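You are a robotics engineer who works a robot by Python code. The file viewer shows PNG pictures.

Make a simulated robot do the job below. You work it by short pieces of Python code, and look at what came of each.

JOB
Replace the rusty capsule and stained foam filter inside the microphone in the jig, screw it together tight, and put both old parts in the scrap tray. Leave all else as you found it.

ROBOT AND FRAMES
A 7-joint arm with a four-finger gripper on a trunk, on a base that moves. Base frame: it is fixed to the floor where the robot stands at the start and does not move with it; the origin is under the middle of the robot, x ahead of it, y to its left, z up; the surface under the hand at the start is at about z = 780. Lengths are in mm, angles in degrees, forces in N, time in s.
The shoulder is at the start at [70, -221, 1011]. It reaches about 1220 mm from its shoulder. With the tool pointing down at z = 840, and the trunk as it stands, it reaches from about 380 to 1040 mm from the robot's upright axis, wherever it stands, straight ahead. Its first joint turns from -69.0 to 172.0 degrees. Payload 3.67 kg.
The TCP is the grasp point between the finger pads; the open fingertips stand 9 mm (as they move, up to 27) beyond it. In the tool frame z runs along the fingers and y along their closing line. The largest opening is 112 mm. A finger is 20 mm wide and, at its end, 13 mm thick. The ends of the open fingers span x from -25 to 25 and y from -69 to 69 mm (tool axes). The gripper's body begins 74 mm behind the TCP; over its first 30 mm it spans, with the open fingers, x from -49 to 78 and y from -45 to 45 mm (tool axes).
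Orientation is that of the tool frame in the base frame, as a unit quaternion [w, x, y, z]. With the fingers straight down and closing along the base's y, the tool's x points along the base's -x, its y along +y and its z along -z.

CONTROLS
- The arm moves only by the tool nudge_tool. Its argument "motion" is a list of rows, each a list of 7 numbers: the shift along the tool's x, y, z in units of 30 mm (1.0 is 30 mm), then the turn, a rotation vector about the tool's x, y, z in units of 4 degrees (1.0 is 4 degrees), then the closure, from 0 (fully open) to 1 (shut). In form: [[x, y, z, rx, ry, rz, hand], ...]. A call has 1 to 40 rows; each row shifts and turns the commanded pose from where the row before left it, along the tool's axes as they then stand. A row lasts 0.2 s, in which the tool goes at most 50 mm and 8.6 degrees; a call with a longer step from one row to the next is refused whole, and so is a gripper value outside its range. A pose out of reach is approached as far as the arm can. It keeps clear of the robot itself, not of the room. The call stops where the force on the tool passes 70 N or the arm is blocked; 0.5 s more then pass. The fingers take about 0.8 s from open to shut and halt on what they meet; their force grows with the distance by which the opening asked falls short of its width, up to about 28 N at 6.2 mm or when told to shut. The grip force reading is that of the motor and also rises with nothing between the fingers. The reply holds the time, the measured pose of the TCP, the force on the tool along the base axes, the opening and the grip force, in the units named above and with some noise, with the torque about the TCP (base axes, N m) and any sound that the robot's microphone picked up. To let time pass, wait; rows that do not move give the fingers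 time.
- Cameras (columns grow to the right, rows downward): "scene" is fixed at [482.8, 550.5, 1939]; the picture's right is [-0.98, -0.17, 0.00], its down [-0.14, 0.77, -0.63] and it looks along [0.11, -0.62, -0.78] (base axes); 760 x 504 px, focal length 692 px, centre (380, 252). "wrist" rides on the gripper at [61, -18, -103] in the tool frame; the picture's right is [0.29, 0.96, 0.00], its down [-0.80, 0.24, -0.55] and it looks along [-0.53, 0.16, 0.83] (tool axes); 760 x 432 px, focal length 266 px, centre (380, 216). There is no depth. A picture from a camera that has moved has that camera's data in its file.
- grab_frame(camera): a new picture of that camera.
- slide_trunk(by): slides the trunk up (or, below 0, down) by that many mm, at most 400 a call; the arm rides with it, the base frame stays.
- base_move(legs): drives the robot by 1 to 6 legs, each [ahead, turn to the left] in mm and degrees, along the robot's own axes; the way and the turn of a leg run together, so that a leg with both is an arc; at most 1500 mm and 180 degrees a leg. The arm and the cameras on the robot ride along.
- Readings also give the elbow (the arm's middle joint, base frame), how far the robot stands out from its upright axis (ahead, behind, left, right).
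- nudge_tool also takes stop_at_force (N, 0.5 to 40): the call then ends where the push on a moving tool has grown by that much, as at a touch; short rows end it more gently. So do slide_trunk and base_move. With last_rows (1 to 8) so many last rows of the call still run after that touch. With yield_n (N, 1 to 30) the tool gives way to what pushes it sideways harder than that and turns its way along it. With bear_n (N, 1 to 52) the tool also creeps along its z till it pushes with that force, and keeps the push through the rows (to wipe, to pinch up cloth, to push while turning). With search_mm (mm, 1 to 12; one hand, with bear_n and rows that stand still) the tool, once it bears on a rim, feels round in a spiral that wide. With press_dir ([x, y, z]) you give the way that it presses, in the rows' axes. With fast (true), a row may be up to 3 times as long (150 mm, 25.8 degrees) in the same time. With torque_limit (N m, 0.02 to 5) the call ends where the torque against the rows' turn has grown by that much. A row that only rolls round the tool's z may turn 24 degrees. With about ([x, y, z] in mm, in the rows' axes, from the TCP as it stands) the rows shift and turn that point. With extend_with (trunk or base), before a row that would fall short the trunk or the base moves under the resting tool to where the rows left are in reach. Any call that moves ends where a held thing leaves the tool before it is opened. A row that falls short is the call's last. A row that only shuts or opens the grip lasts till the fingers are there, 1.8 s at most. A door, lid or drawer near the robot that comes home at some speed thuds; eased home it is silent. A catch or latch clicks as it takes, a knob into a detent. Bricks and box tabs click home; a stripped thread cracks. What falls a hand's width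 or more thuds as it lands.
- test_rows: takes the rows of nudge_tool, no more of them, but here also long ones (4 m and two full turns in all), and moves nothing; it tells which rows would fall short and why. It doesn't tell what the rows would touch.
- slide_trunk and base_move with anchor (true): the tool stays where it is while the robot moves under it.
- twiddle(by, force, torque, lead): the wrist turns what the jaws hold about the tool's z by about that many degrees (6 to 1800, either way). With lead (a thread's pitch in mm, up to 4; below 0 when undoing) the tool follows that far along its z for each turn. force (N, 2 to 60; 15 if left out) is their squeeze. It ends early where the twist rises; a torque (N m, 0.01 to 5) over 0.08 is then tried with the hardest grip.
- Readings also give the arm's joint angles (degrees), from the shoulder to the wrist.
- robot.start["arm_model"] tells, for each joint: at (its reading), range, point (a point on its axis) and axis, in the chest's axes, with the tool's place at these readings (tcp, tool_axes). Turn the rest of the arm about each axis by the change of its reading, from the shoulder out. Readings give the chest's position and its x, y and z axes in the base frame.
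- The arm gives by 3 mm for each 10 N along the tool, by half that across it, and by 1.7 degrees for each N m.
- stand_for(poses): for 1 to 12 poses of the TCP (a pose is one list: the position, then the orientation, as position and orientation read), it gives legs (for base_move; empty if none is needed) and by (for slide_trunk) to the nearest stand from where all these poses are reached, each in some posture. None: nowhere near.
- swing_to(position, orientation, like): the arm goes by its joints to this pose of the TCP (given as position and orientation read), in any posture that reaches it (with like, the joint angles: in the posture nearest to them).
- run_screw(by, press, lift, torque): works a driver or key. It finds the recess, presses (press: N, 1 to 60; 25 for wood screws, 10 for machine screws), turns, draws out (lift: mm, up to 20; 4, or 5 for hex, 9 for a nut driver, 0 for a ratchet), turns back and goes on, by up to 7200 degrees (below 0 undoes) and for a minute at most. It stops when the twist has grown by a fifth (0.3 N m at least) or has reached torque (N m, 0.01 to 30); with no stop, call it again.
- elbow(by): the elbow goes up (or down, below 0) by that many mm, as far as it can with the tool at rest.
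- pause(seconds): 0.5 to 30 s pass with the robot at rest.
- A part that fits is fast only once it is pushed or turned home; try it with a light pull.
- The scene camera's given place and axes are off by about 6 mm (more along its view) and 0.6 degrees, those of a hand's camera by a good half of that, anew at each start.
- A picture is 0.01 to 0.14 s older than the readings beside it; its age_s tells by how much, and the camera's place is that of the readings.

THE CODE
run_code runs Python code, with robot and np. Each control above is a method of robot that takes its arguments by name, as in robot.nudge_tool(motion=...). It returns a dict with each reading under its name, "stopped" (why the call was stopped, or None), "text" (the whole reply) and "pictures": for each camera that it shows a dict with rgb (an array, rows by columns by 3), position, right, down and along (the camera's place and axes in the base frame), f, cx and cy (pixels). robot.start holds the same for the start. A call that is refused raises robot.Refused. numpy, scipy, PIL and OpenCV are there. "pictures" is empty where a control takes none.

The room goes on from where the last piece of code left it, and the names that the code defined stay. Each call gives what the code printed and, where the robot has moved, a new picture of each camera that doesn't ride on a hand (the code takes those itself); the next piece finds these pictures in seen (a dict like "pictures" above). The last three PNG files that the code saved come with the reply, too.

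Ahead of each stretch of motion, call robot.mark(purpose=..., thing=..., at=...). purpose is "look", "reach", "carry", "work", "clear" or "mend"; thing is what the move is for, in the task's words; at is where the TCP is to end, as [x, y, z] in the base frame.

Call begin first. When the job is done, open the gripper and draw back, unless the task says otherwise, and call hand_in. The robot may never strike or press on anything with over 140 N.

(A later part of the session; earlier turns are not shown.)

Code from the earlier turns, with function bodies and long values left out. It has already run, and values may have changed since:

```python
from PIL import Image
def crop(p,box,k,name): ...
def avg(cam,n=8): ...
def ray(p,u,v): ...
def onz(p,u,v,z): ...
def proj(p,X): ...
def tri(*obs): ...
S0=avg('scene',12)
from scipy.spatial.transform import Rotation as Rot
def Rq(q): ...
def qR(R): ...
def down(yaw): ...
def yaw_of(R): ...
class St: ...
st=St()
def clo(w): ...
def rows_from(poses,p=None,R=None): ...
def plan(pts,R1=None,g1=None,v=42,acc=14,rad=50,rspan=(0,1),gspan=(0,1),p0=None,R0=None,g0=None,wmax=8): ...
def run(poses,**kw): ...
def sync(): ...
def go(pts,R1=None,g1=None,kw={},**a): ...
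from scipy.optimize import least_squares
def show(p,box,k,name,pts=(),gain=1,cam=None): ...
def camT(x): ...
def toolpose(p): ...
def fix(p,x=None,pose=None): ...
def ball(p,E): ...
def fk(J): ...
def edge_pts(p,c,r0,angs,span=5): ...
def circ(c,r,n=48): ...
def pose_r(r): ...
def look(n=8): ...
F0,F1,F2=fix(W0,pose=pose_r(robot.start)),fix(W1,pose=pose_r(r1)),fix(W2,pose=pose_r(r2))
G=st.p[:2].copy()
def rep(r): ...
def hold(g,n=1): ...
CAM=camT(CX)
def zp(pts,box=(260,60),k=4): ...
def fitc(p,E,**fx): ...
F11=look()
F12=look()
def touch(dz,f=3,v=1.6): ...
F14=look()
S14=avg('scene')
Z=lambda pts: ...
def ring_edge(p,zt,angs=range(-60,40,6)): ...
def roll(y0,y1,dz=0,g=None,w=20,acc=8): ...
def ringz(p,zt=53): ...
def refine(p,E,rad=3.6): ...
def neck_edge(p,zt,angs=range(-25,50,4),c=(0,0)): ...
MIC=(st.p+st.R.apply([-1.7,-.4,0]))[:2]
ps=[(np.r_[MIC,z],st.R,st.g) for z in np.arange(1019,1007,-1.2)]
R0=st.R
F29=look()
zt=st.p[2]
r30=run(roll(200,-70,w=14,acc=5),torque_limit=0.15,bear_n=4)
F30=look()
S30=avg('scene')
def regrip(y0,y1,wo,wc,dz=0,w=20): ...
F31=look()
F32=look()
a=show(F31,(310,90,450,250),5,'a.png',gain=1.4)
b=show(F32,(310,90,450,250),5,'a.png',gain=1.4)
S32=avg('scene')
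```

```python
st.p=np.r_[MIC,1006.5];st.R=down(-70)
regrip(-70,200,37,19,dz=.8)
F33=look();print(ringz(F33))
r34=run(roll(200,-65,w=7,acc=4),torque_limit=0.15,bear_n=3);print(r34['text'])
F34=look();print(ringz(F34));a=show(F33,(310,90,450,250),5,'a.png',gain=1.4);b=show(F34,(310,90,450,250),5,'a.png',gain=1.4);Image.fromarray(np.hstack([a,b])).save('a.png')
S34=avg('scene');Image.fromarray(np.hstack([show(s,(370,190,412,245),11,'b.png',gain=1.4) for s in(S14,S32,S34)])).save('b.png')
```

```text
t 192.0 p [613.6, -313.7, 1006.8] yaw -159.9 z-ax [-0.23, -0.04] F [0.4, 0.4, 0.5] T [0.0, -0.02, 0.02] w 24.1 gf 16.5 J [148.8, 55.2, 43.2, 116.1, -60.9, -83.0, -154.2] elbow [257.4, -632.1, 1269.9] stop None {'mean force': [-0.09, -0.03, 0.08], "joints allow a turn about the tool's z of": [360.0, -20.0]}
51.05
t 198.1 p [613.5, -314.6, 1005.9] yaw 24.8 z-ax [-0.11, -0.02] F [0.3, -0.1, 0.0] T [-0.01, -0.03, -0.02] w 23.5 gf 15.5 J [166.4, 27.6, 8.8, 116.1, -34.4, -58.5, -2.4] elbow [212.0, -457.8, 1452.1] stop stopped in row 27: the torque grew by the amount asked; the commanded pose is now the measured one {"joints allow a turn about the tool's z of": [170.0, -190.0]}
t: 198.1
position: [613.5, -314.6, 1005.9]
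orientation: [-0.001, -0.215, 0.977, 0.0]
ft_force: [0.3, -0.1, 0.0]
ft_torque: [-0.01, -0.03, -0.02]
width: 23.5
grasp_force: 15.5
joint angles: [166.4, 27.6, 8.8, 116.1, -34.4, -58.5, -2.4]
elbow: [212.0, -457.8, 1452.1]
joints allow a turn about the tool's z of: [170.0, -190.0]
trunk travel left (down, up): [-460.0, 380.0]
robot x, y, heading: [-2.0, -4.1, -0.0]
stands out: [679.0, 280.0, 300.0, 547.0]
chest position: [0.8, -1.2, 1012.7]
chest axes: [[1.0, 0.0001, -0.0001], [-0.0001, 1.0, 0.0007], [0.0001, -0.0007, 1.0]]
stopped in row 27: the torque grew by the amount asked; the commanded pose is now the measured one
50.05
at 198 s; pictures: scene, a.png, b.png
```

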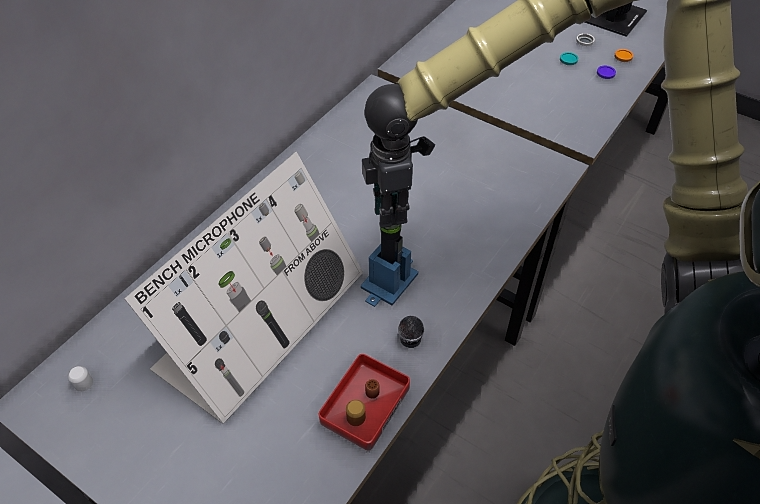

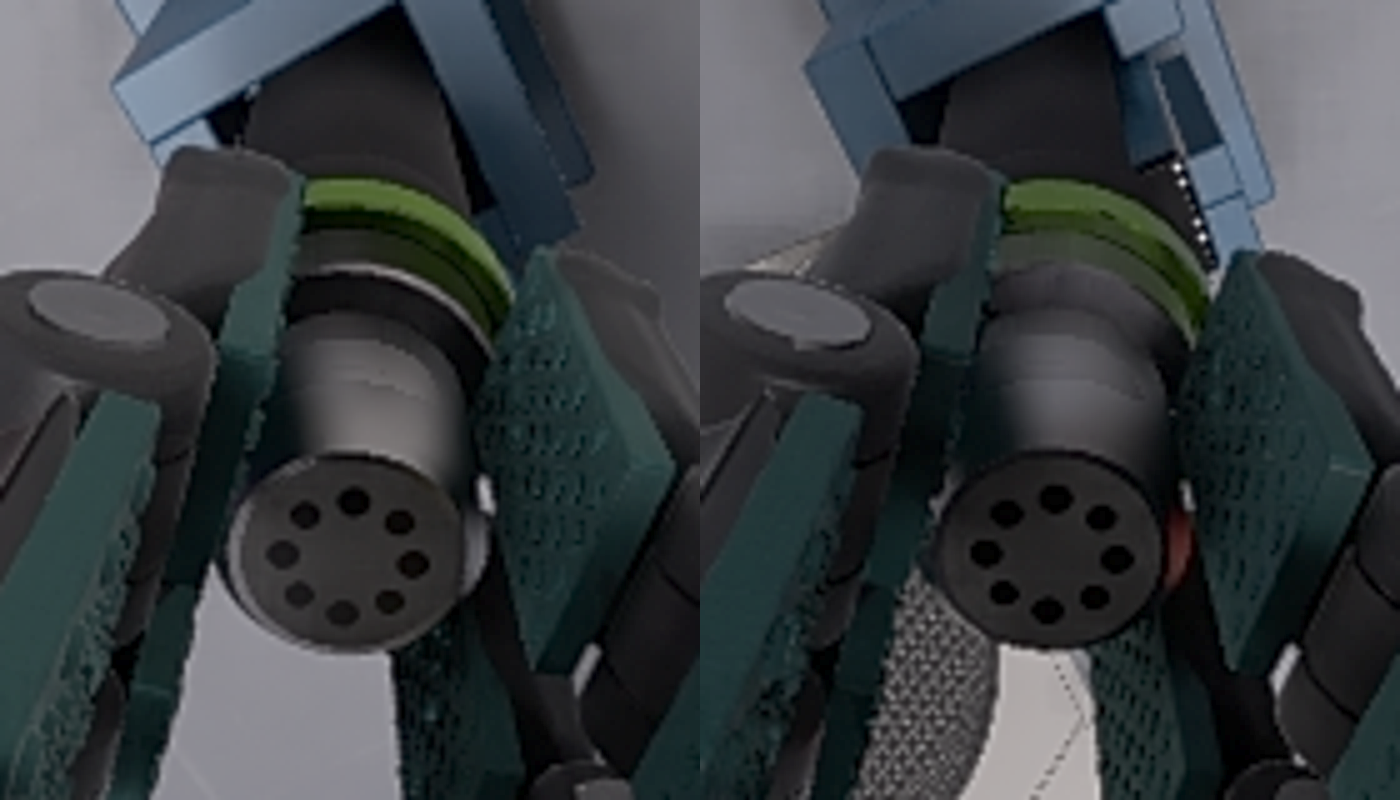

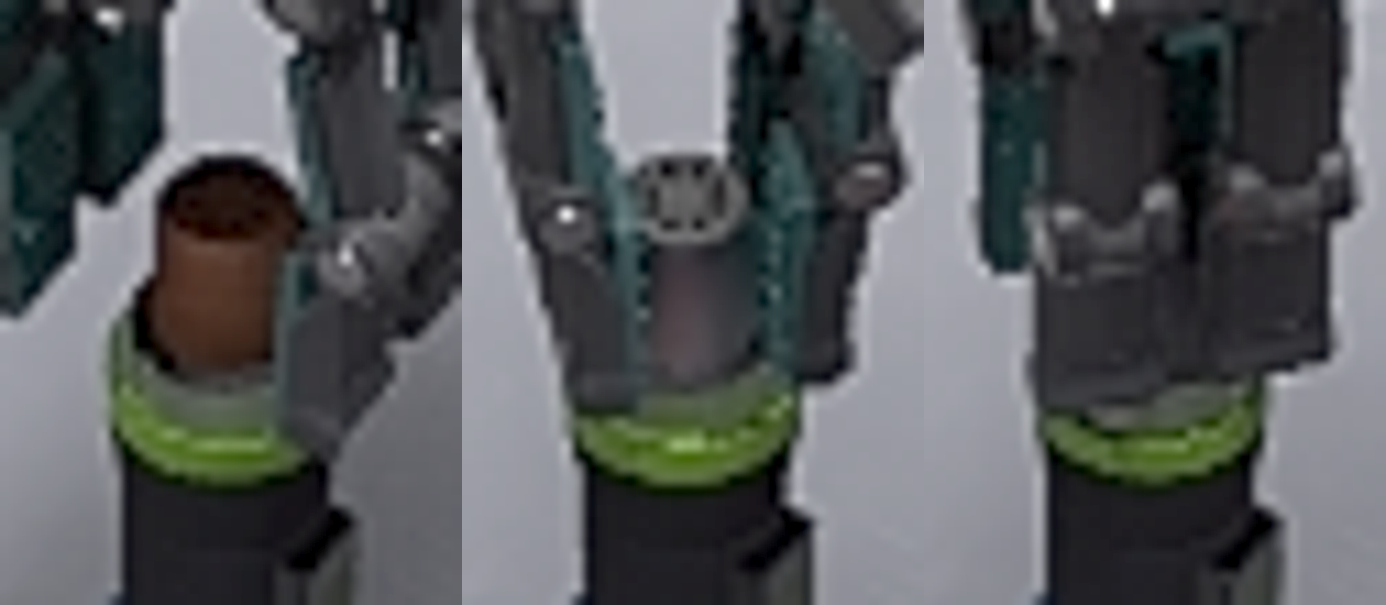

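```python
st.p=np.r_[MIC,1006.0];Y=yaw_of(st.R);st.R=down(Y)
r35=run([(st.p,down(Y-a),st.g) for a in np.arange(1,19,1.0)],torque_limit=0.27);print(r35['text'])
F35=look();print(ringz(F35));a=show(F34,(310,90,450,250),5,'a.png',gain=1.4);b=show(F35,(310,90,450,250),5,'a.png',gain=1.4);Image.fromarray(np.hstack([a,b])).save('a.png')
```

```text
t 203.9 p [613.7, -315.1, 1005.9] yaw 7.6 z-ax [-0.46, 0.08] F [-3.3, -3.3, 1.0] T [-0.05, 0.08, 0.31] w 24.2 gf 16.8 J [166.9, 23.1, 5.4, 115.9, -29.0, -56.2, 9.9] elbow [213.7, -423.0, 1470.0] stop None {"joints allow a turn about the tool's z of": [160.0, -210.0]}
t: 203.9
position: [613.7, -315.1, 1005.9]
orientation: [-0.004, -0.066, 0.998, 0.001]
ft_force: [-3.3, -3.3, 1.0]
ft_torque: [-0.05, 0.08, 0.31]
width: 24.2
grasp_force: 16.8
joint angles: [166.9, 23.1, 5.4, 115.9, -29.0, -56.2, 9.9]
elbow: [213.7, -423.0, 1470.0]
joints allow a turn about the tool's z of: [160.0, -210.0]
trunk travel left (down, up): [-460.0, 380.0]
robot x, y, heading: [-2.0, -4.1, -0.0]
stands out: [679.0, 280.0, 300.0, 506.0]
chest position: [0.6, -1.2, 1012.7]
chest axes: [[1.0, 0.0, 0.0001], [0.0, 1.0, 0.0006], [-0.0001, -0.0006, 1.0]]
50.02
at 204 s; pictures: scene, a.png
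```

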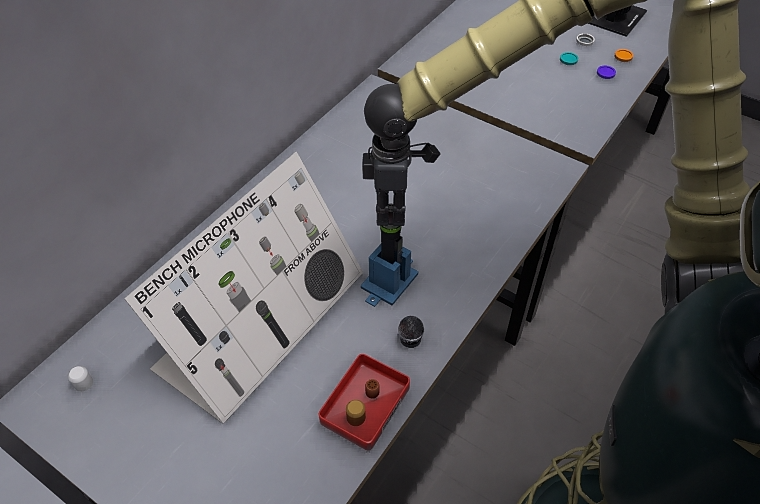

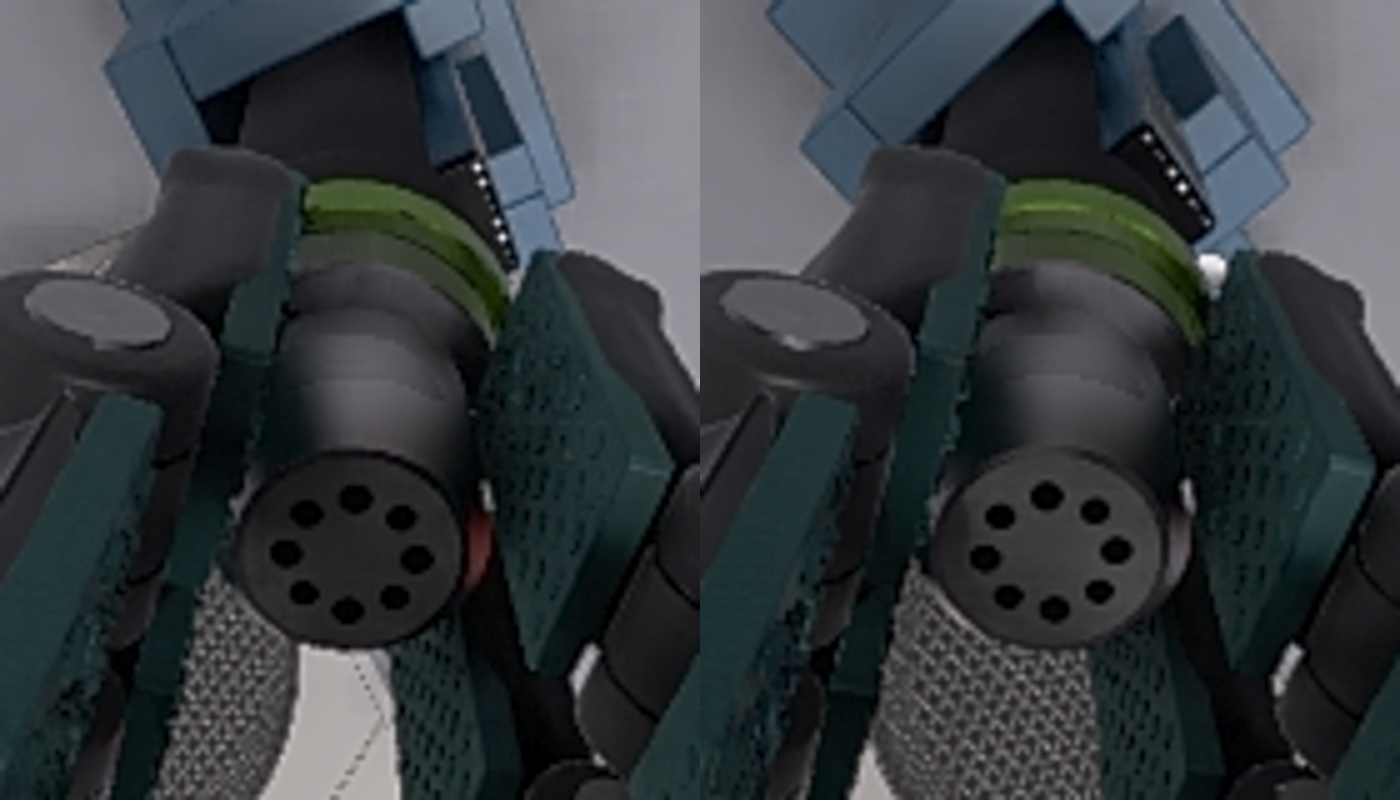

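```python
KP=[((640.5,-259,783),(372.7,299.6)),((615,-314.9,1003.6),(390.6,208.3)),((497.3,-367.8,813.7),(449.3,258.5)),((551.5,-181.8,814),(411.3,329)),((624.2,2.2,823.8),(355.5,407.5)),((602.8,-48.8,817.5),(372.7,385.3)),((674.3,-325.8,780),(363.75,273))]
def scam(x):
    Q=Rot.from_rotvec(x[3:6],degrees=True); return dict(S0,position=S0['position']+x[:3],**{k:Q.apply(S0[k]) for k in('right','down','along')})
so=least_squares(lambda x:np.r_[(proj(scam(x),[k[0] for k in KP])-[k[1] for k in KP]).ravel()/.7,x[:3]/7,x[3:]/.6],np.zeros(6));print(so.x,so.fun[:14]*.7);SC=scam(so.x)
FO=onz(SC,50+320/12,350+272/12,820);print('foam',FO)
e=np.array([.436,.9,0]);n=np.array([.9,-.436,0])
c1=onz(SC,363.75,273,781);c2=onz(SC,223.7,423,781);e=(c2-c1)/np.linalg.norm(c2-c1);print(c1,c2,e,onz(SC,150,368.7,781))
CTOP=[]
for c,uv in((c1,(296.5,151.5)),(c2,(124.5,298.7))):
    o,d=ray(SC,*uv);CTOP.append(o+d*((c-o)@e)/(d@e));print('top',CTOP[-1])
print('far edge',onz(SC,0,397,781),onz(SC,374,75,781),'end',onz(SC,0,421,781),onz(SC,90,503,781),'near',onz(SC,588,165,781),onz(SC,349,500,781))
def rel(B,h,X): return Rot.from_euler('z',-h,degrees=True).apply(np.array(X,float)-[B[0],B[1],0])
for B,h in(((300,370),0),((320,420),-10),((370,530),-24)):
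    o=np.array([614,-315,1160.]);L=[(o,down(7),.5)]
    for X,y in(([*FO[:2],1130],-60),([*FO[:2],818],-60),([*FO[:2],1130],-60),([*MIC,1130],-20),([*MIC,1012],-20),([*MIC,1080],-20),([*G,1080],0),([*G,818],0),([*G,1080],0),([*MIC,1080],80),([*MIC,1080],150),([*MIC,1008],150),([*MIC,1008],60),([*MIC,1008],-30),([*MIC,1008],-120)):
        L.append((rel(B,h,X),down(y-h),.5))
    print(B,h,rel(B,h,FO),rel(B,h,[*MIC,0]),rel(B,h,[*G,0]),robot.test_rows(motion=rows_from(L))['text'])
```

```text
[-0.7 -4.3  3.  -0.3 -0.3 -0.2] [ 0.3  0.2  0.1 -0.2  0.4  0.2 -0.1  0.2  0.1 -0.3  0.  -0.1 -0.8 -0. ]
foam [1142.4   19.4  820. ]
[ 672.5 -325.2  781. ] [858.   52.3 781. ] [0.4 0.9 0. ] [1031.3  -30.7  781. ]
top [ 809.6 -392.6 1043.6]
top [ 997.7  -16.4 1038.6]
far edge [1282.9   72.9  781. ] [  771.8 -1000.7   781. ] end [1258.3  117.3  781. ] [1033.7  228.4  781. ] near [ 200.9 -738.4  781. ] [607.7 149.8 781. ]
(300, 370) 0 [ 842.4 -350.6  820. ] [ 313.9 -683.9    0. ] [ 251.2 -552.     0. ] would fall short: row 12, 13, 14 (row 12: joint 1, 7 at its end (1 is at the shoulder); short by 2.0 mm and 49.0 degrees; another posture of the arm reaches the last pose; with extend_with the robot looks for a place from which the rows are in reach)
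(320, 420) -10 [ 879.5 -251.7  820. ] [ 416.8 -671.7    0. ] [ 332.2 -552.7    0. ] would fall short: row 12, 13, 14 (row 12: joint 1, 7 at its end (1 is at the shoulder); short by 1.0 mm and 45.0 degrees; another posture of the arm reaches the last pose; with extend_with the robot looks for a place from which the rows are in reach)
(370, 530) -24 [ 913.4 -152.3  820. ] [ 566.  -671.8    0. ] [ 455.1 -576.7    0. ] would fall short: row 12, 13, 14 (row 12: joint 1, 7 at its end (1 is at the shoulder); short by 2.0 mm and 31.0 degrees; another posture of the arm reaches the last pose; with extend_with the robot looks for a place from which the rows are in reach)
at 204 s; pictures: scene
```

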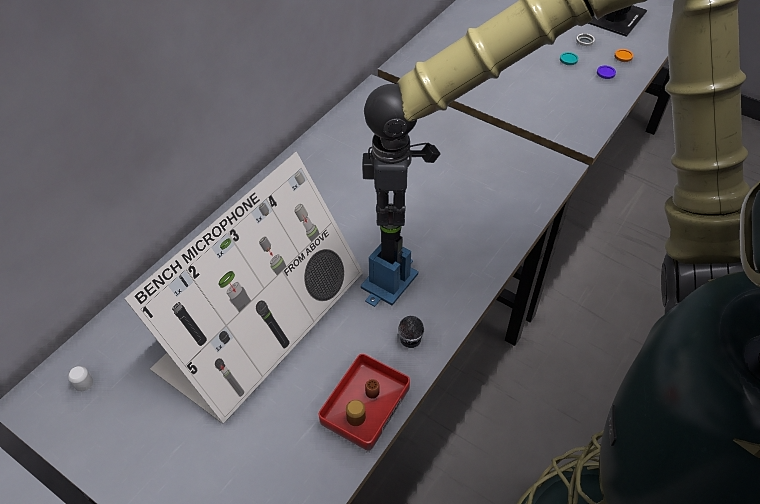

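```python
for z in(100,250): print([onz(F0,u,v,z) for u,v in((497,5),(520,52),(570,70))])
robot.mark(purpose='clear',thing='new capsule',at=[*MIC,1166])
run(hold(clo(56)));F36=look()
r37=robot.slide_trunk(by=160);rep(r37);sync()
F37=look();crop(F37,(0,0,760,432),2,'a.png');S37=avg('scene',12)
Image.fromarray(np.hstack([show(s,(365,190,420,275),10,'b.png',gain=1.4) for s in(S14,S37)])).save('b.png')
Image.fromarray(np.hstack([show(s,(320,100,440,240),6,'c.png',gain=1.4) for s in(F14,F36)])).save('c.png')
```

```text
[array([ 171.6, -263.5,  100. ]), array([ 267.2, -113.6,  100. ]), array([264.3,  98.9, 100. ])]
[array([ 197.6, -309.8,  250. ]), array([ 280.6, -179.8,  250. ]), array([278. ,   4.6, 250. ])]
t 205.6 p [613.8, -314.6, 1006.3] yaw 7.7 z-ax [-0.34, -0.14] F [0.7, -0.5, -0.3] T [0.01, 0.0, 0.02] w 56.0 gf 0.1 J [166.9, 23.0, 5.4, 115.9, -29.0, -56.2, 9.8] elbow [213.7, -423.0, 1470.0] stop None {'mean force': [-0.1, -0.68, 0.16], "joints allow a turn about the tool's z of": [150.0, -210.0]}
t 208.1 p [614.0, -315.3, 1165.7] yaw 7.7 z-ax [-0.34, -0.02] F [0.4, 0.4, 0.0] T [0.01, -0.03, 0.0] w 56.0 gf 0.0 J [166.9, 23.0, 5.3, 115.9, -29.0, -56.1, 9.7] elbow [213.9, -421.0, 1632.3] stop None {}
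at 208 s; pictures: scene, a.png, b.png, c.png
```

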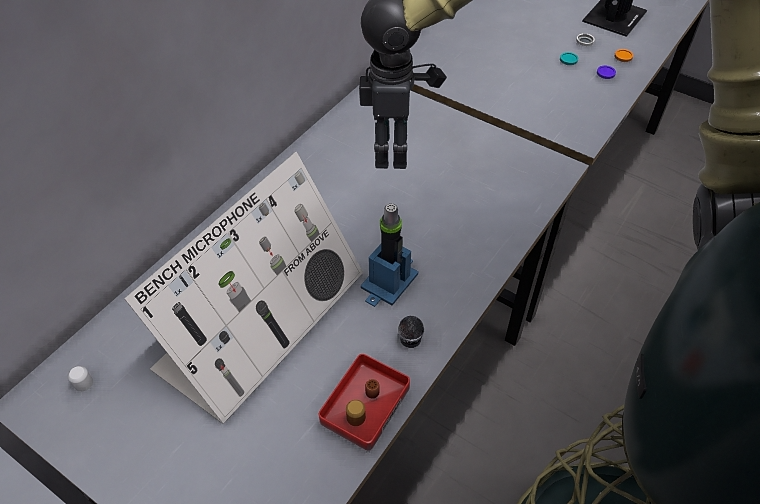

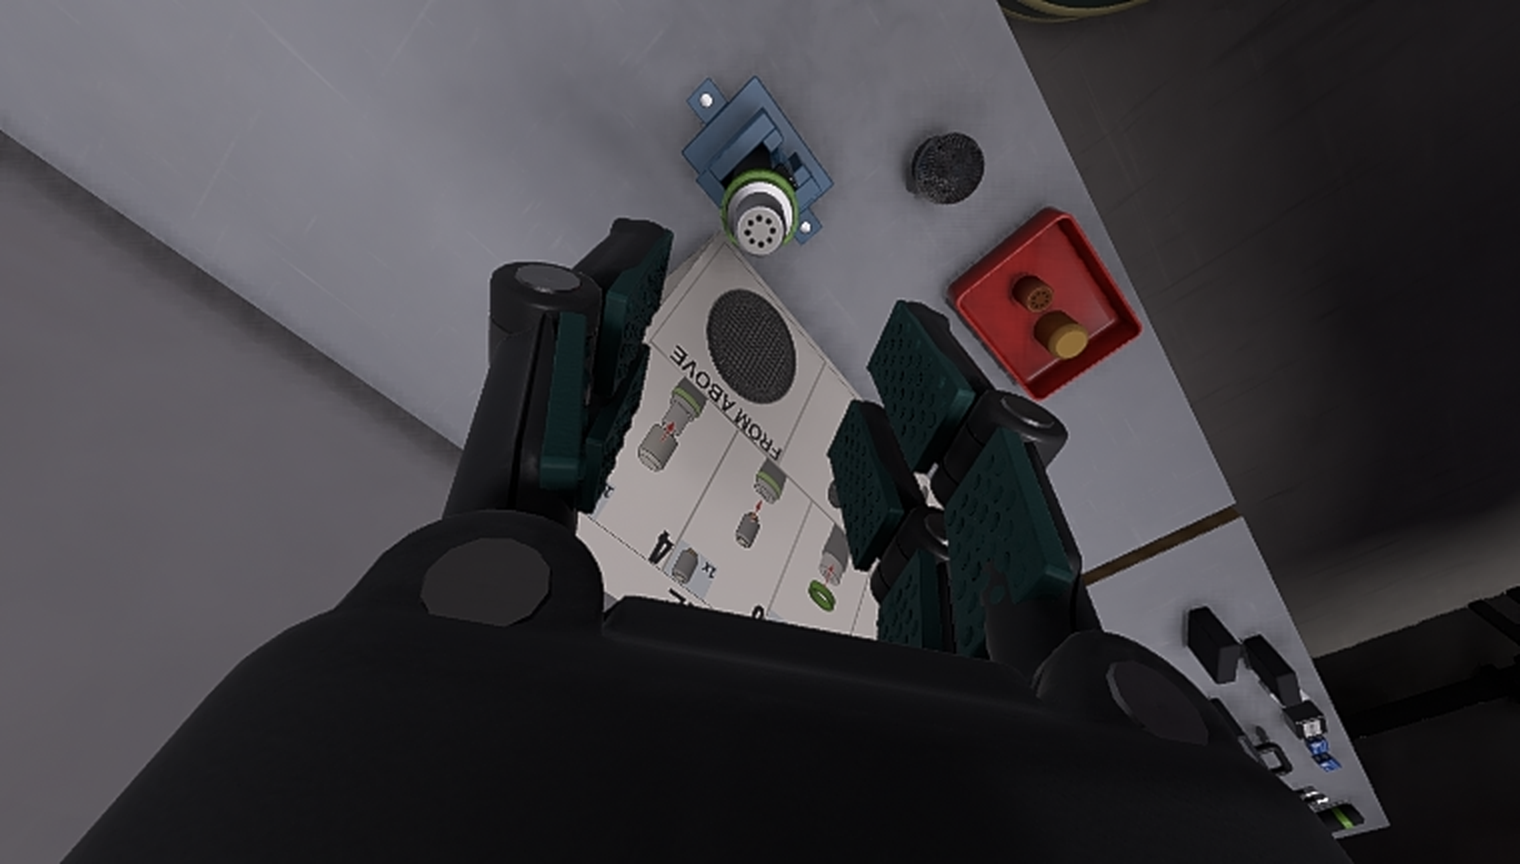

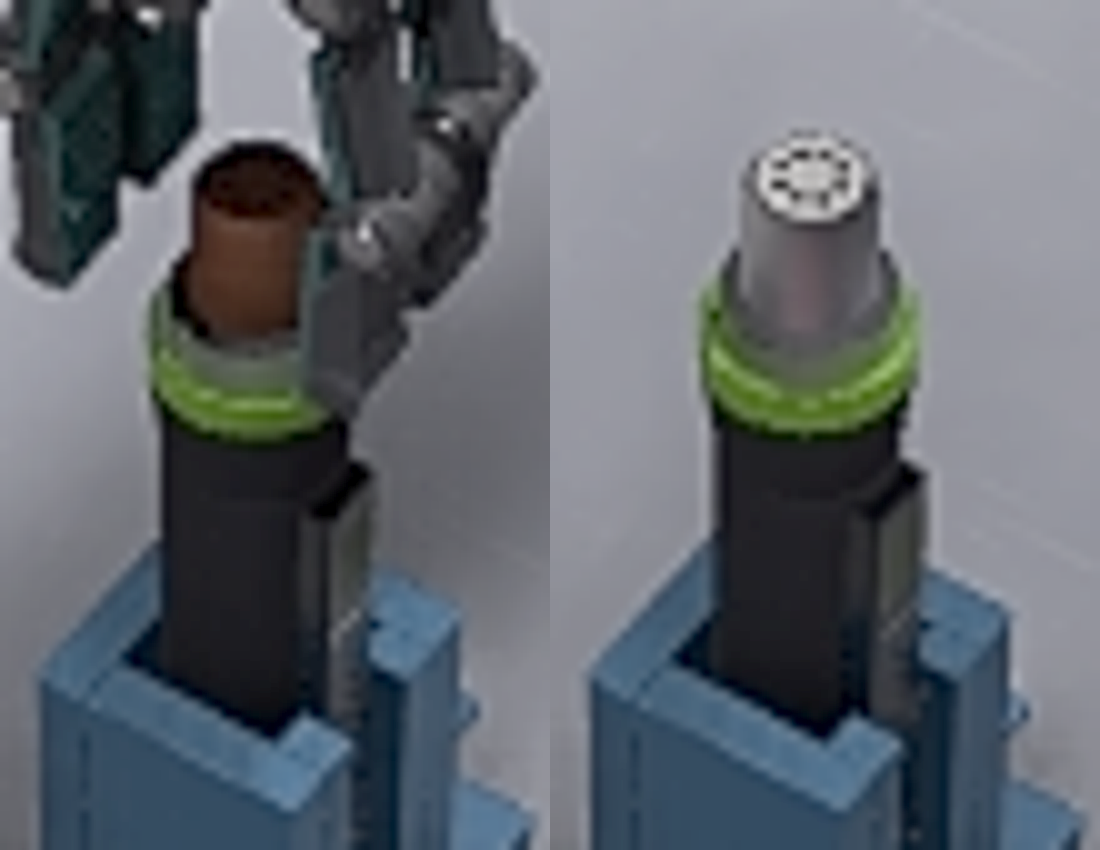

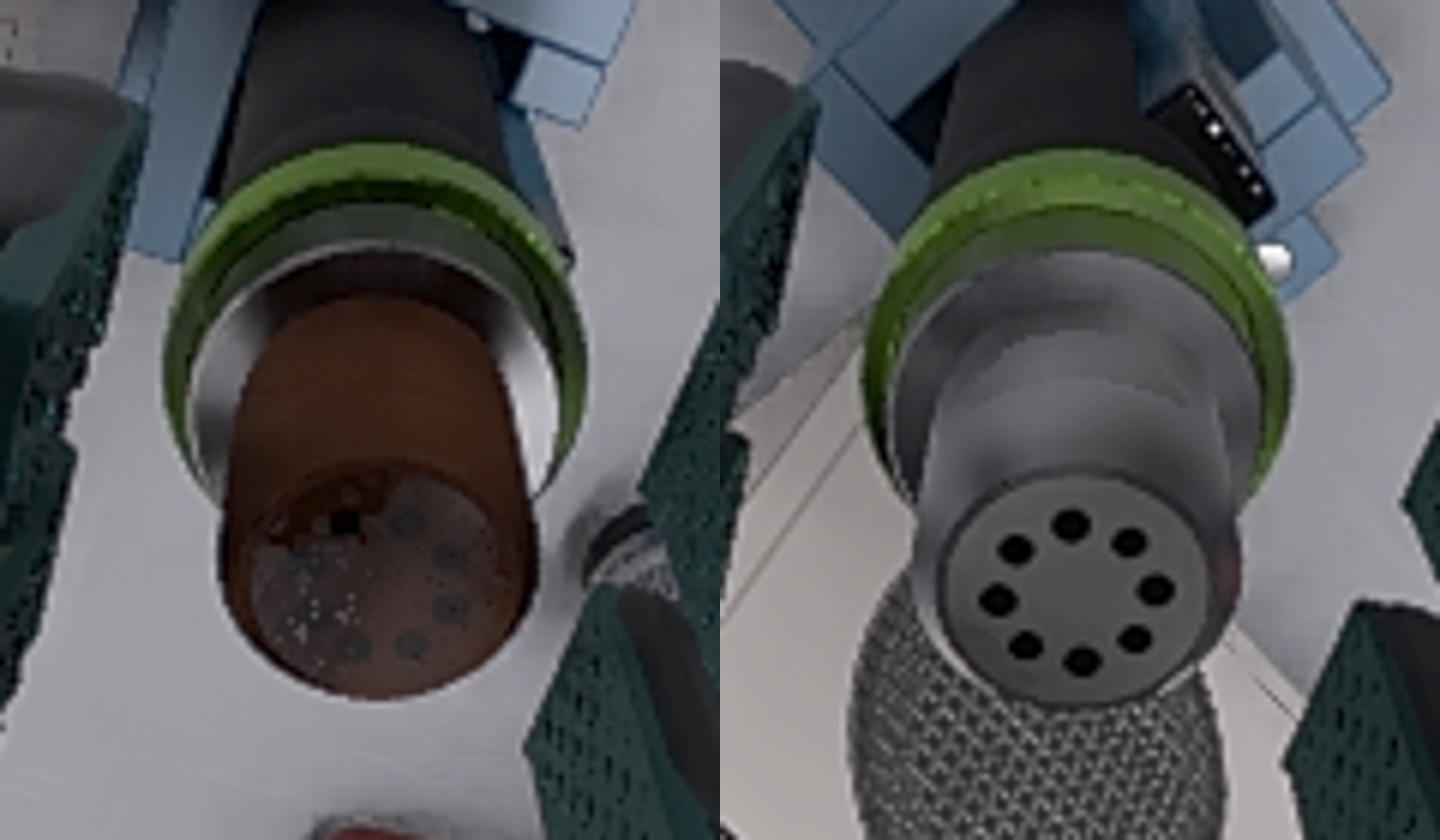

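```python
robot.mark(purpose='reach',thing='new foam filter',at=[*FO[:2],818])
r38=robot.base_move(legs=[[100,66],[350,0],[100,-76]]);rep(r38);sync();print(r38['text'])
F38=look();crop(F38,(0,0,760,432),2,'a.png')
```

```text
t 216.8 p [834.9, -49.7, 1165.3] yaw -7.8 z-ax [-0.34, 0.02] F [0.8, 0.7, 0.3] T [0.01, -0.01, -0.01] w 56.0 gf 0.2 J [166.9, 22.9, 5.3, 115.9, -28.9, -56.1, 9.7] elbow [419.4, -45.4, 1629.9] stop None {}
t: 216.8
position: [834.9, -49.7, 1165.3]
orientation: [-0.003, 0.068, 0.998, 0.0]
ft_force: [0.8, 0.7, 0.3]
ft_torque: [0.01, -0.01, -0.01]
width: 56.0
grasp_force: 0.2
joint angles: [166.9, 22.9, 5.3, 115.9, -28.9, -56.1, 9.7]
elbow: [419.4, -45.4, 1629.9]
trunk travel left (down, up): [-620.0, 220.0]
robot x, y, heading: [329.0, 418.2, -15.6]
stands out: [679.0, 280.0, 300.0, 504.0]
chest position: [326.5, 417.6, 1172.3]
chest axes: [[0.9638, -0.2667, -0.0002], [0.2667, 0.9638, 0.0002], [0.0002, -0.0003, 1.0]]
at 217 s; pictures: scene, a.png
```

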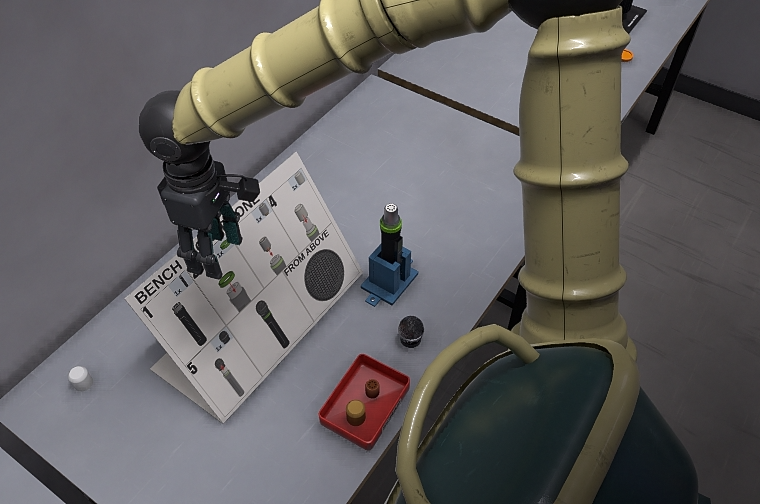

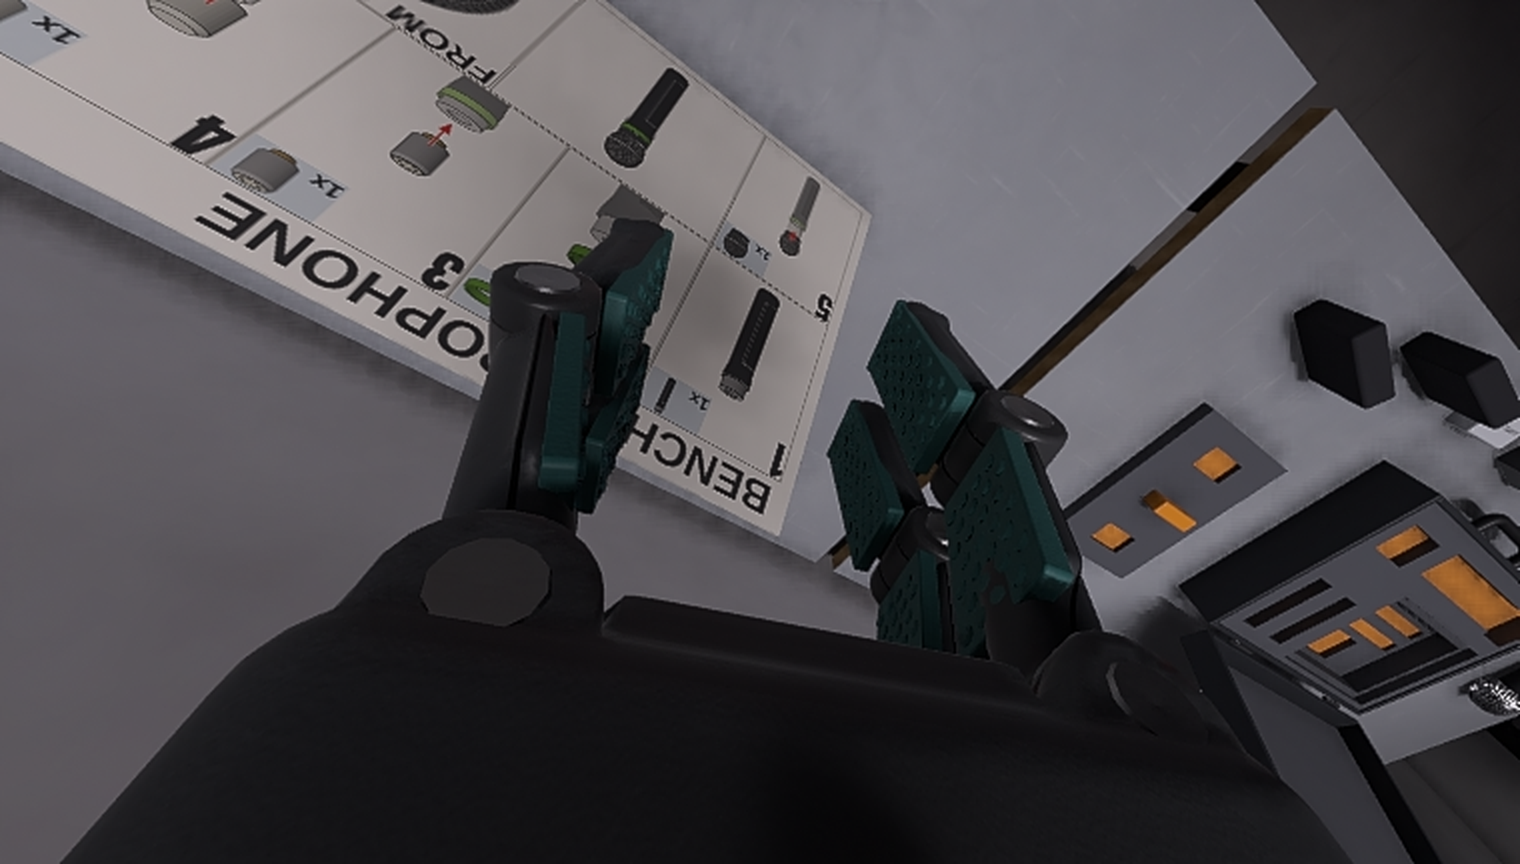

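```python
a=onz(F38,872/2,213/2,781);b=onz(F38,780/2,535/2,1040);print(a,c2,b,CTOP[1])
st.R=Rq(r38['orientation'])
ps=plan([[FO[0],FO[1]+12,1150],[*FO[:2],925]],down(-70),clo(64),rad=70,v=34,acc=8,rspan=(0,.7),gspan=(0,.5))
t=robot.test_rows(motion=rows_from(ps+[(np.r_[FO[:2],816],down(-70),.4)]))['text'];print(len(ps),t)
def clear_card(r):
    w=np.array(r['position'])+[0,0,222];E=np.array(r['elbow']);A=w+np.linspace(0,1,60)[:,None]*(E-w);B=CTOP[0]+np.linspace(0,1,60)[:,None]*(CTOP[1]-CTOP[0])
    return np.linalg.norm(A[:,None]-B[None],axis=2).min()
if 'every row' in t and np.linalg.norm(a-c2)<15:
    r39=run(ps);F39=look();crop(F39,(0,0,760,432),2,'a.png');print(clear_card(r39))
```

```text
[855.   51.6 781. ] [858.   52.3 781. ] [ 994.2  -13.3 1040. ] [ 997.7  -16.4 1038.6]
20 every row is in reach
t 221.0 p [1141.9, 19.7, 923.7] yaw -69.8 z-ax [-0.07, -0.09] F [-0.4, -1.1, -0.8] T [-0.02, -0.02, 0.01] w 64.7 gf 0.0 J [125.4, -2.4, 3.4, 77.9, -2.1, -47.5, 59.8] elbow [768.7, 89.9, 1441.2] stop None {"joints allow a turn about the tool's z of": [120.0, -270.0]}
178.56187273809638
at 221 s; pictures: scene, a.png
```

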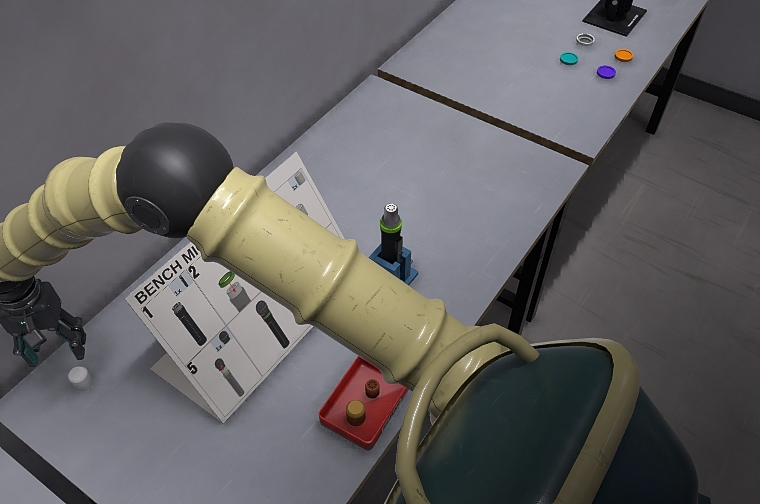

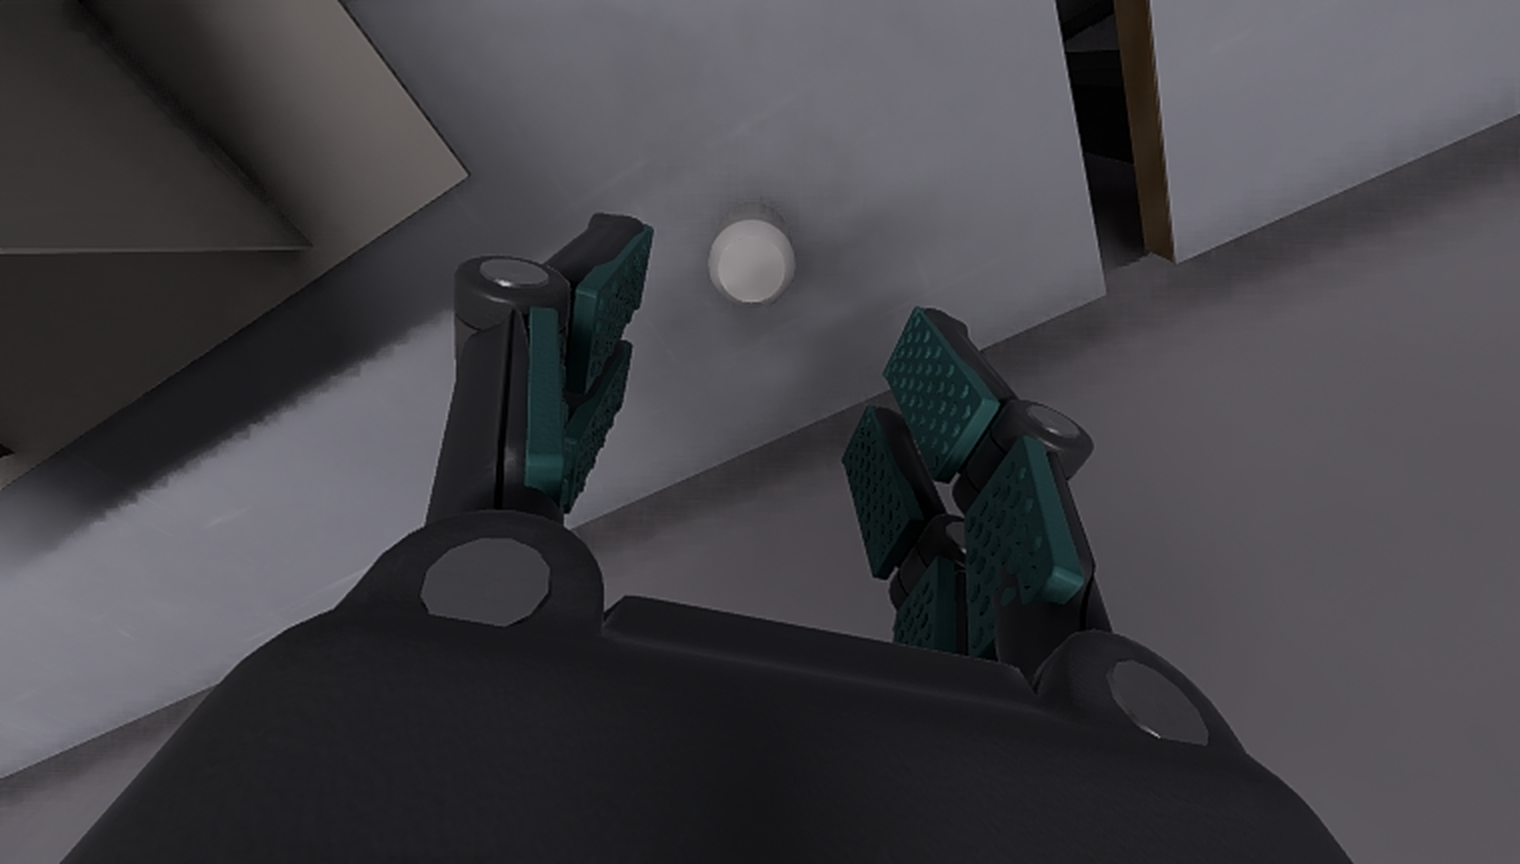

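```python
c=fitc(F39,[(709/2,262/2),(795/2,262/2),(752/2,219.5/2),(721.5/2,231.5/2),(782.5/2,232/2)],z=815);print(c,onz(F39,751.5/2,267/2,821))
st.p=np.array([1142.1,19.6,924.3]);FO=np.r_[c[0][:2],818]
r40=go([FO+[0,0,60],FO],g1=clo(54),v=22,acc=7)
F40=look();show(F40,(300,90,460,250),6,'a.png',gain=1.4);print(clear_card(r40))
```

```text
(array([1139.4,   17.4,  815. ,   17. ]), 0.06) [1138.8   18.   821. ]
t 222.9 p [1141.3, 16.5, 818.9] yaw -69.9 z-ax [-0.25, 0.04] F [0.1, 0.3, -1.1] T [0.01, 0.01, -0.02] w 53.5 gf 0.1 J [117.2, -2.3, 3.2, 76.0, -2.8, -41.5, 60.1] elbow [801.7, 79.0, 1377.5] stop None {"joints allow a turn about the tool's z of": [140.0, -270.0]}
112.38344670020966
at 223 s; pictures: scene, a.png
```

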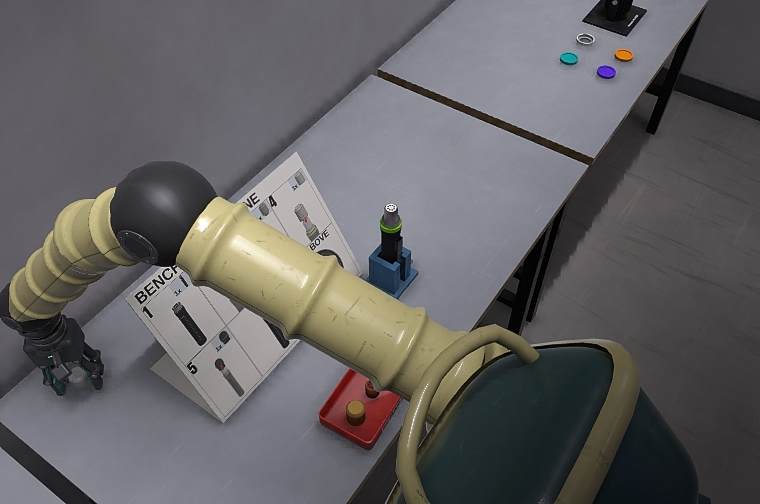

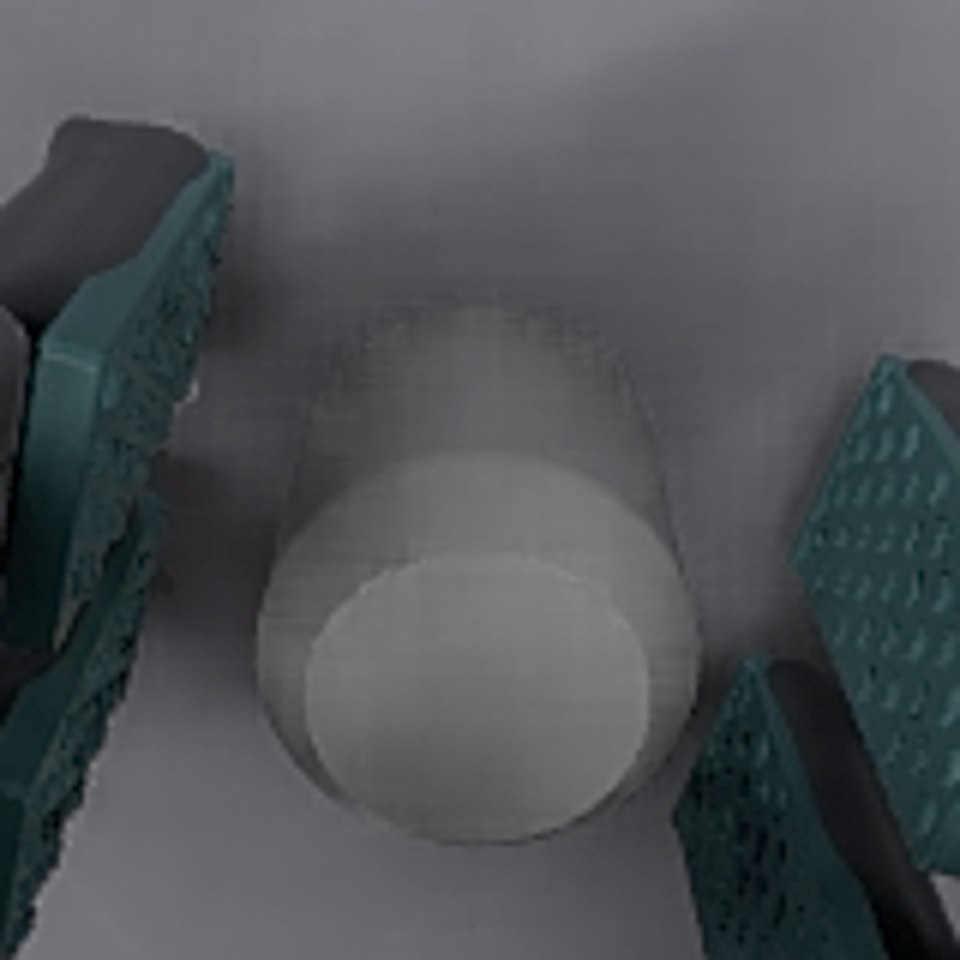

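```python
c=fitc(CAM,Z([(306,695),(650,700),(478,552),(478,845),(355,591),(600,594)]),z=-2.7);print(c)
P=st.p+st.R.apply([c[0][0],c[0][1],0])
r41=run([(P,st.R,clo(44)),(P,st.R,clo(36)),(P,st.R,clo(29)),(P,st.R,clo(29)),(P,st.R,clo(29))]);F41=look()
MIC=np.array([612.5,-315.2])
ps=plan([[*P[:2],1140],[*MIC,1125],[*MIC,1052]],down(-20),rad=[90,55],v=38,acc=8,rspan=(.3,.9))
t=robot.test_rows(motion=rows_from(ps))['text'];print(len(ps),t)
if 30.5<r41['width']<35 and 'every row' in t:
    robot.mark(purpose='carry',thing='new foam filter',at=[*MIC,1012])
    r42=run(ps)
F42=look();Image.fromarray(np.hstack([show(s,(310,80,450,250),5,'a.png',gain=1.4) for s in(F41,F42)])).save('a.png')
S42=avg('scene');show(S42,(345,150,435,290),8,'b.png',gain=1.4);
```

```text
(array([-0.5, -0.1, -2.7, 12.7]), 0.09)
t 224.7 p [1140.0, 17.7, 817.7] yaw -70.0 z-ax [-0.19, 0.13] F [0.3, 0.5, -0.3] T [0.02, 0.03, -0.01] w 32.6 gf 13.1 J [117.3, -2.2, 3.2, 76.1, -2.8, -41.4, 60.0] elbow [802.5, 75.2, 1378.8] stop None {'mean force': [-0.08, 0.01, -0.25], "joints allow a turn about the tool's z of": [140.0, -270.0]}
31 every row is in reach
t 231.2 p [611.2, -315.5, 1052.1] yaw -20.0 z-ax [-0.11, 0.02] F [-0.5, 0.6, -0.5] T [0.0, 0.01, -0.02] w 32.6 gf 13.3 J [161.6, 16.3, -43.4, 117.7, 2.1, -38.0, -42.9] elbow [463.7, -23.3, 1630.6] stop None {"joints allow a turn about the tool's z of": [270.0, -150.0]}
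at 231 s; pictures: scene, a.png, b.png
```

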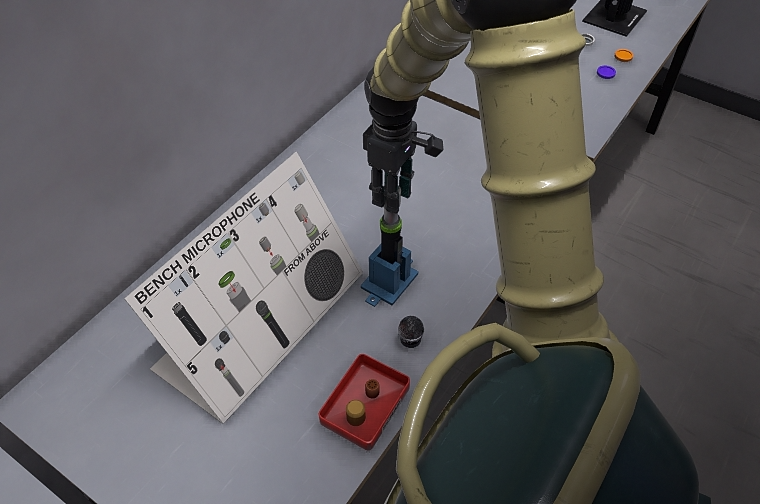

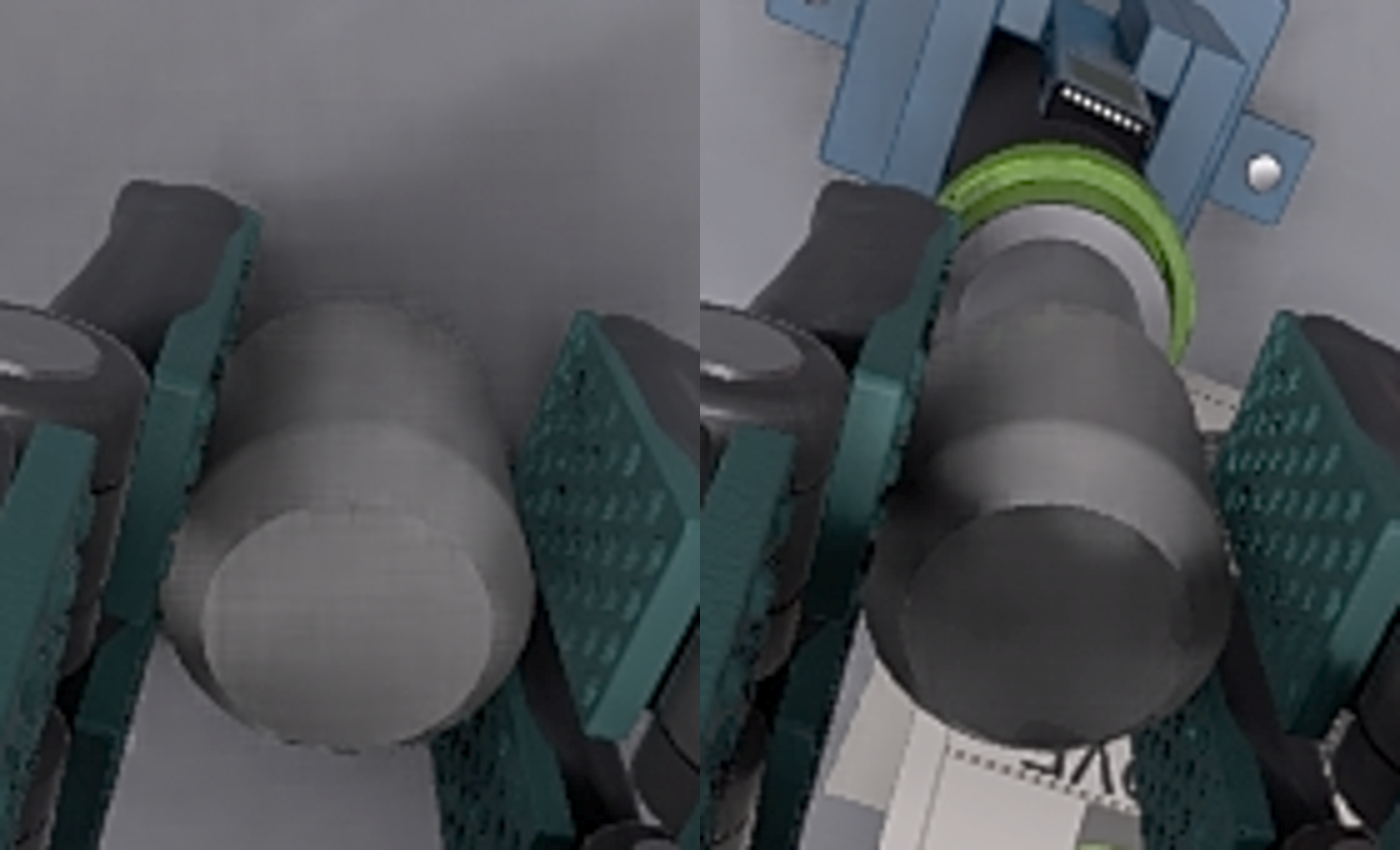

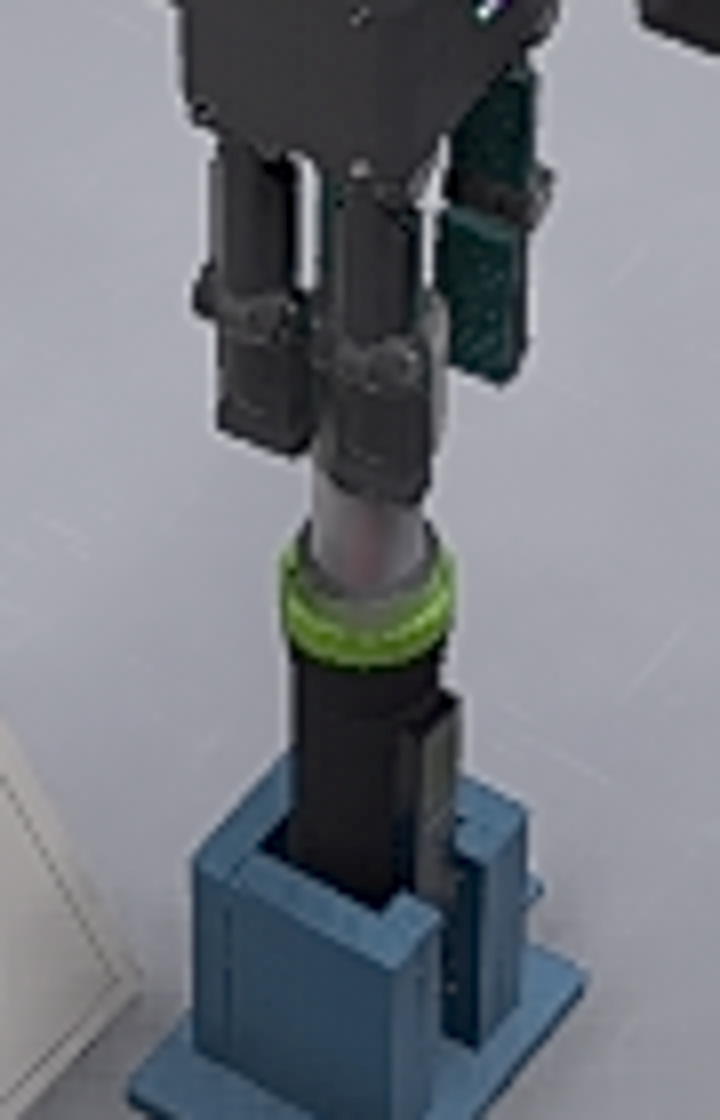

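```python
zt=1052.2
print(fitc(CAM,ring_edge(F42,zt-956,range(-60,90,4)),z=zt-956,r=20.5))
print('ref',fitc(CAM,ring_edge(F12,1067.3-956,range(-60,90,4)),z=1067.3-956,r=20.5),fitc(CAM,ring_edge(F11,1013.3-956,range(-45,70,4)),z=1013.3-956,r=20.5))
show(F42,(345,100,420,160),14,'a.png',circ([0,0,zt-974],16.9)+circ([0,0,zt-956],20.5)+circ([0,0,zt-974],13)+circ([0,0,37],17),1.4,CAM);
```

```text
(array([-0.4,  0.5, 96.2, 20.5]), 0.54)
ref (array([  0.8,   0.5, 111.3,  20.5]), 0.46) (array([-0.1,  0.1, 57.3, 20.5]), 0.12)
at 231 s; pictures: a.png
```

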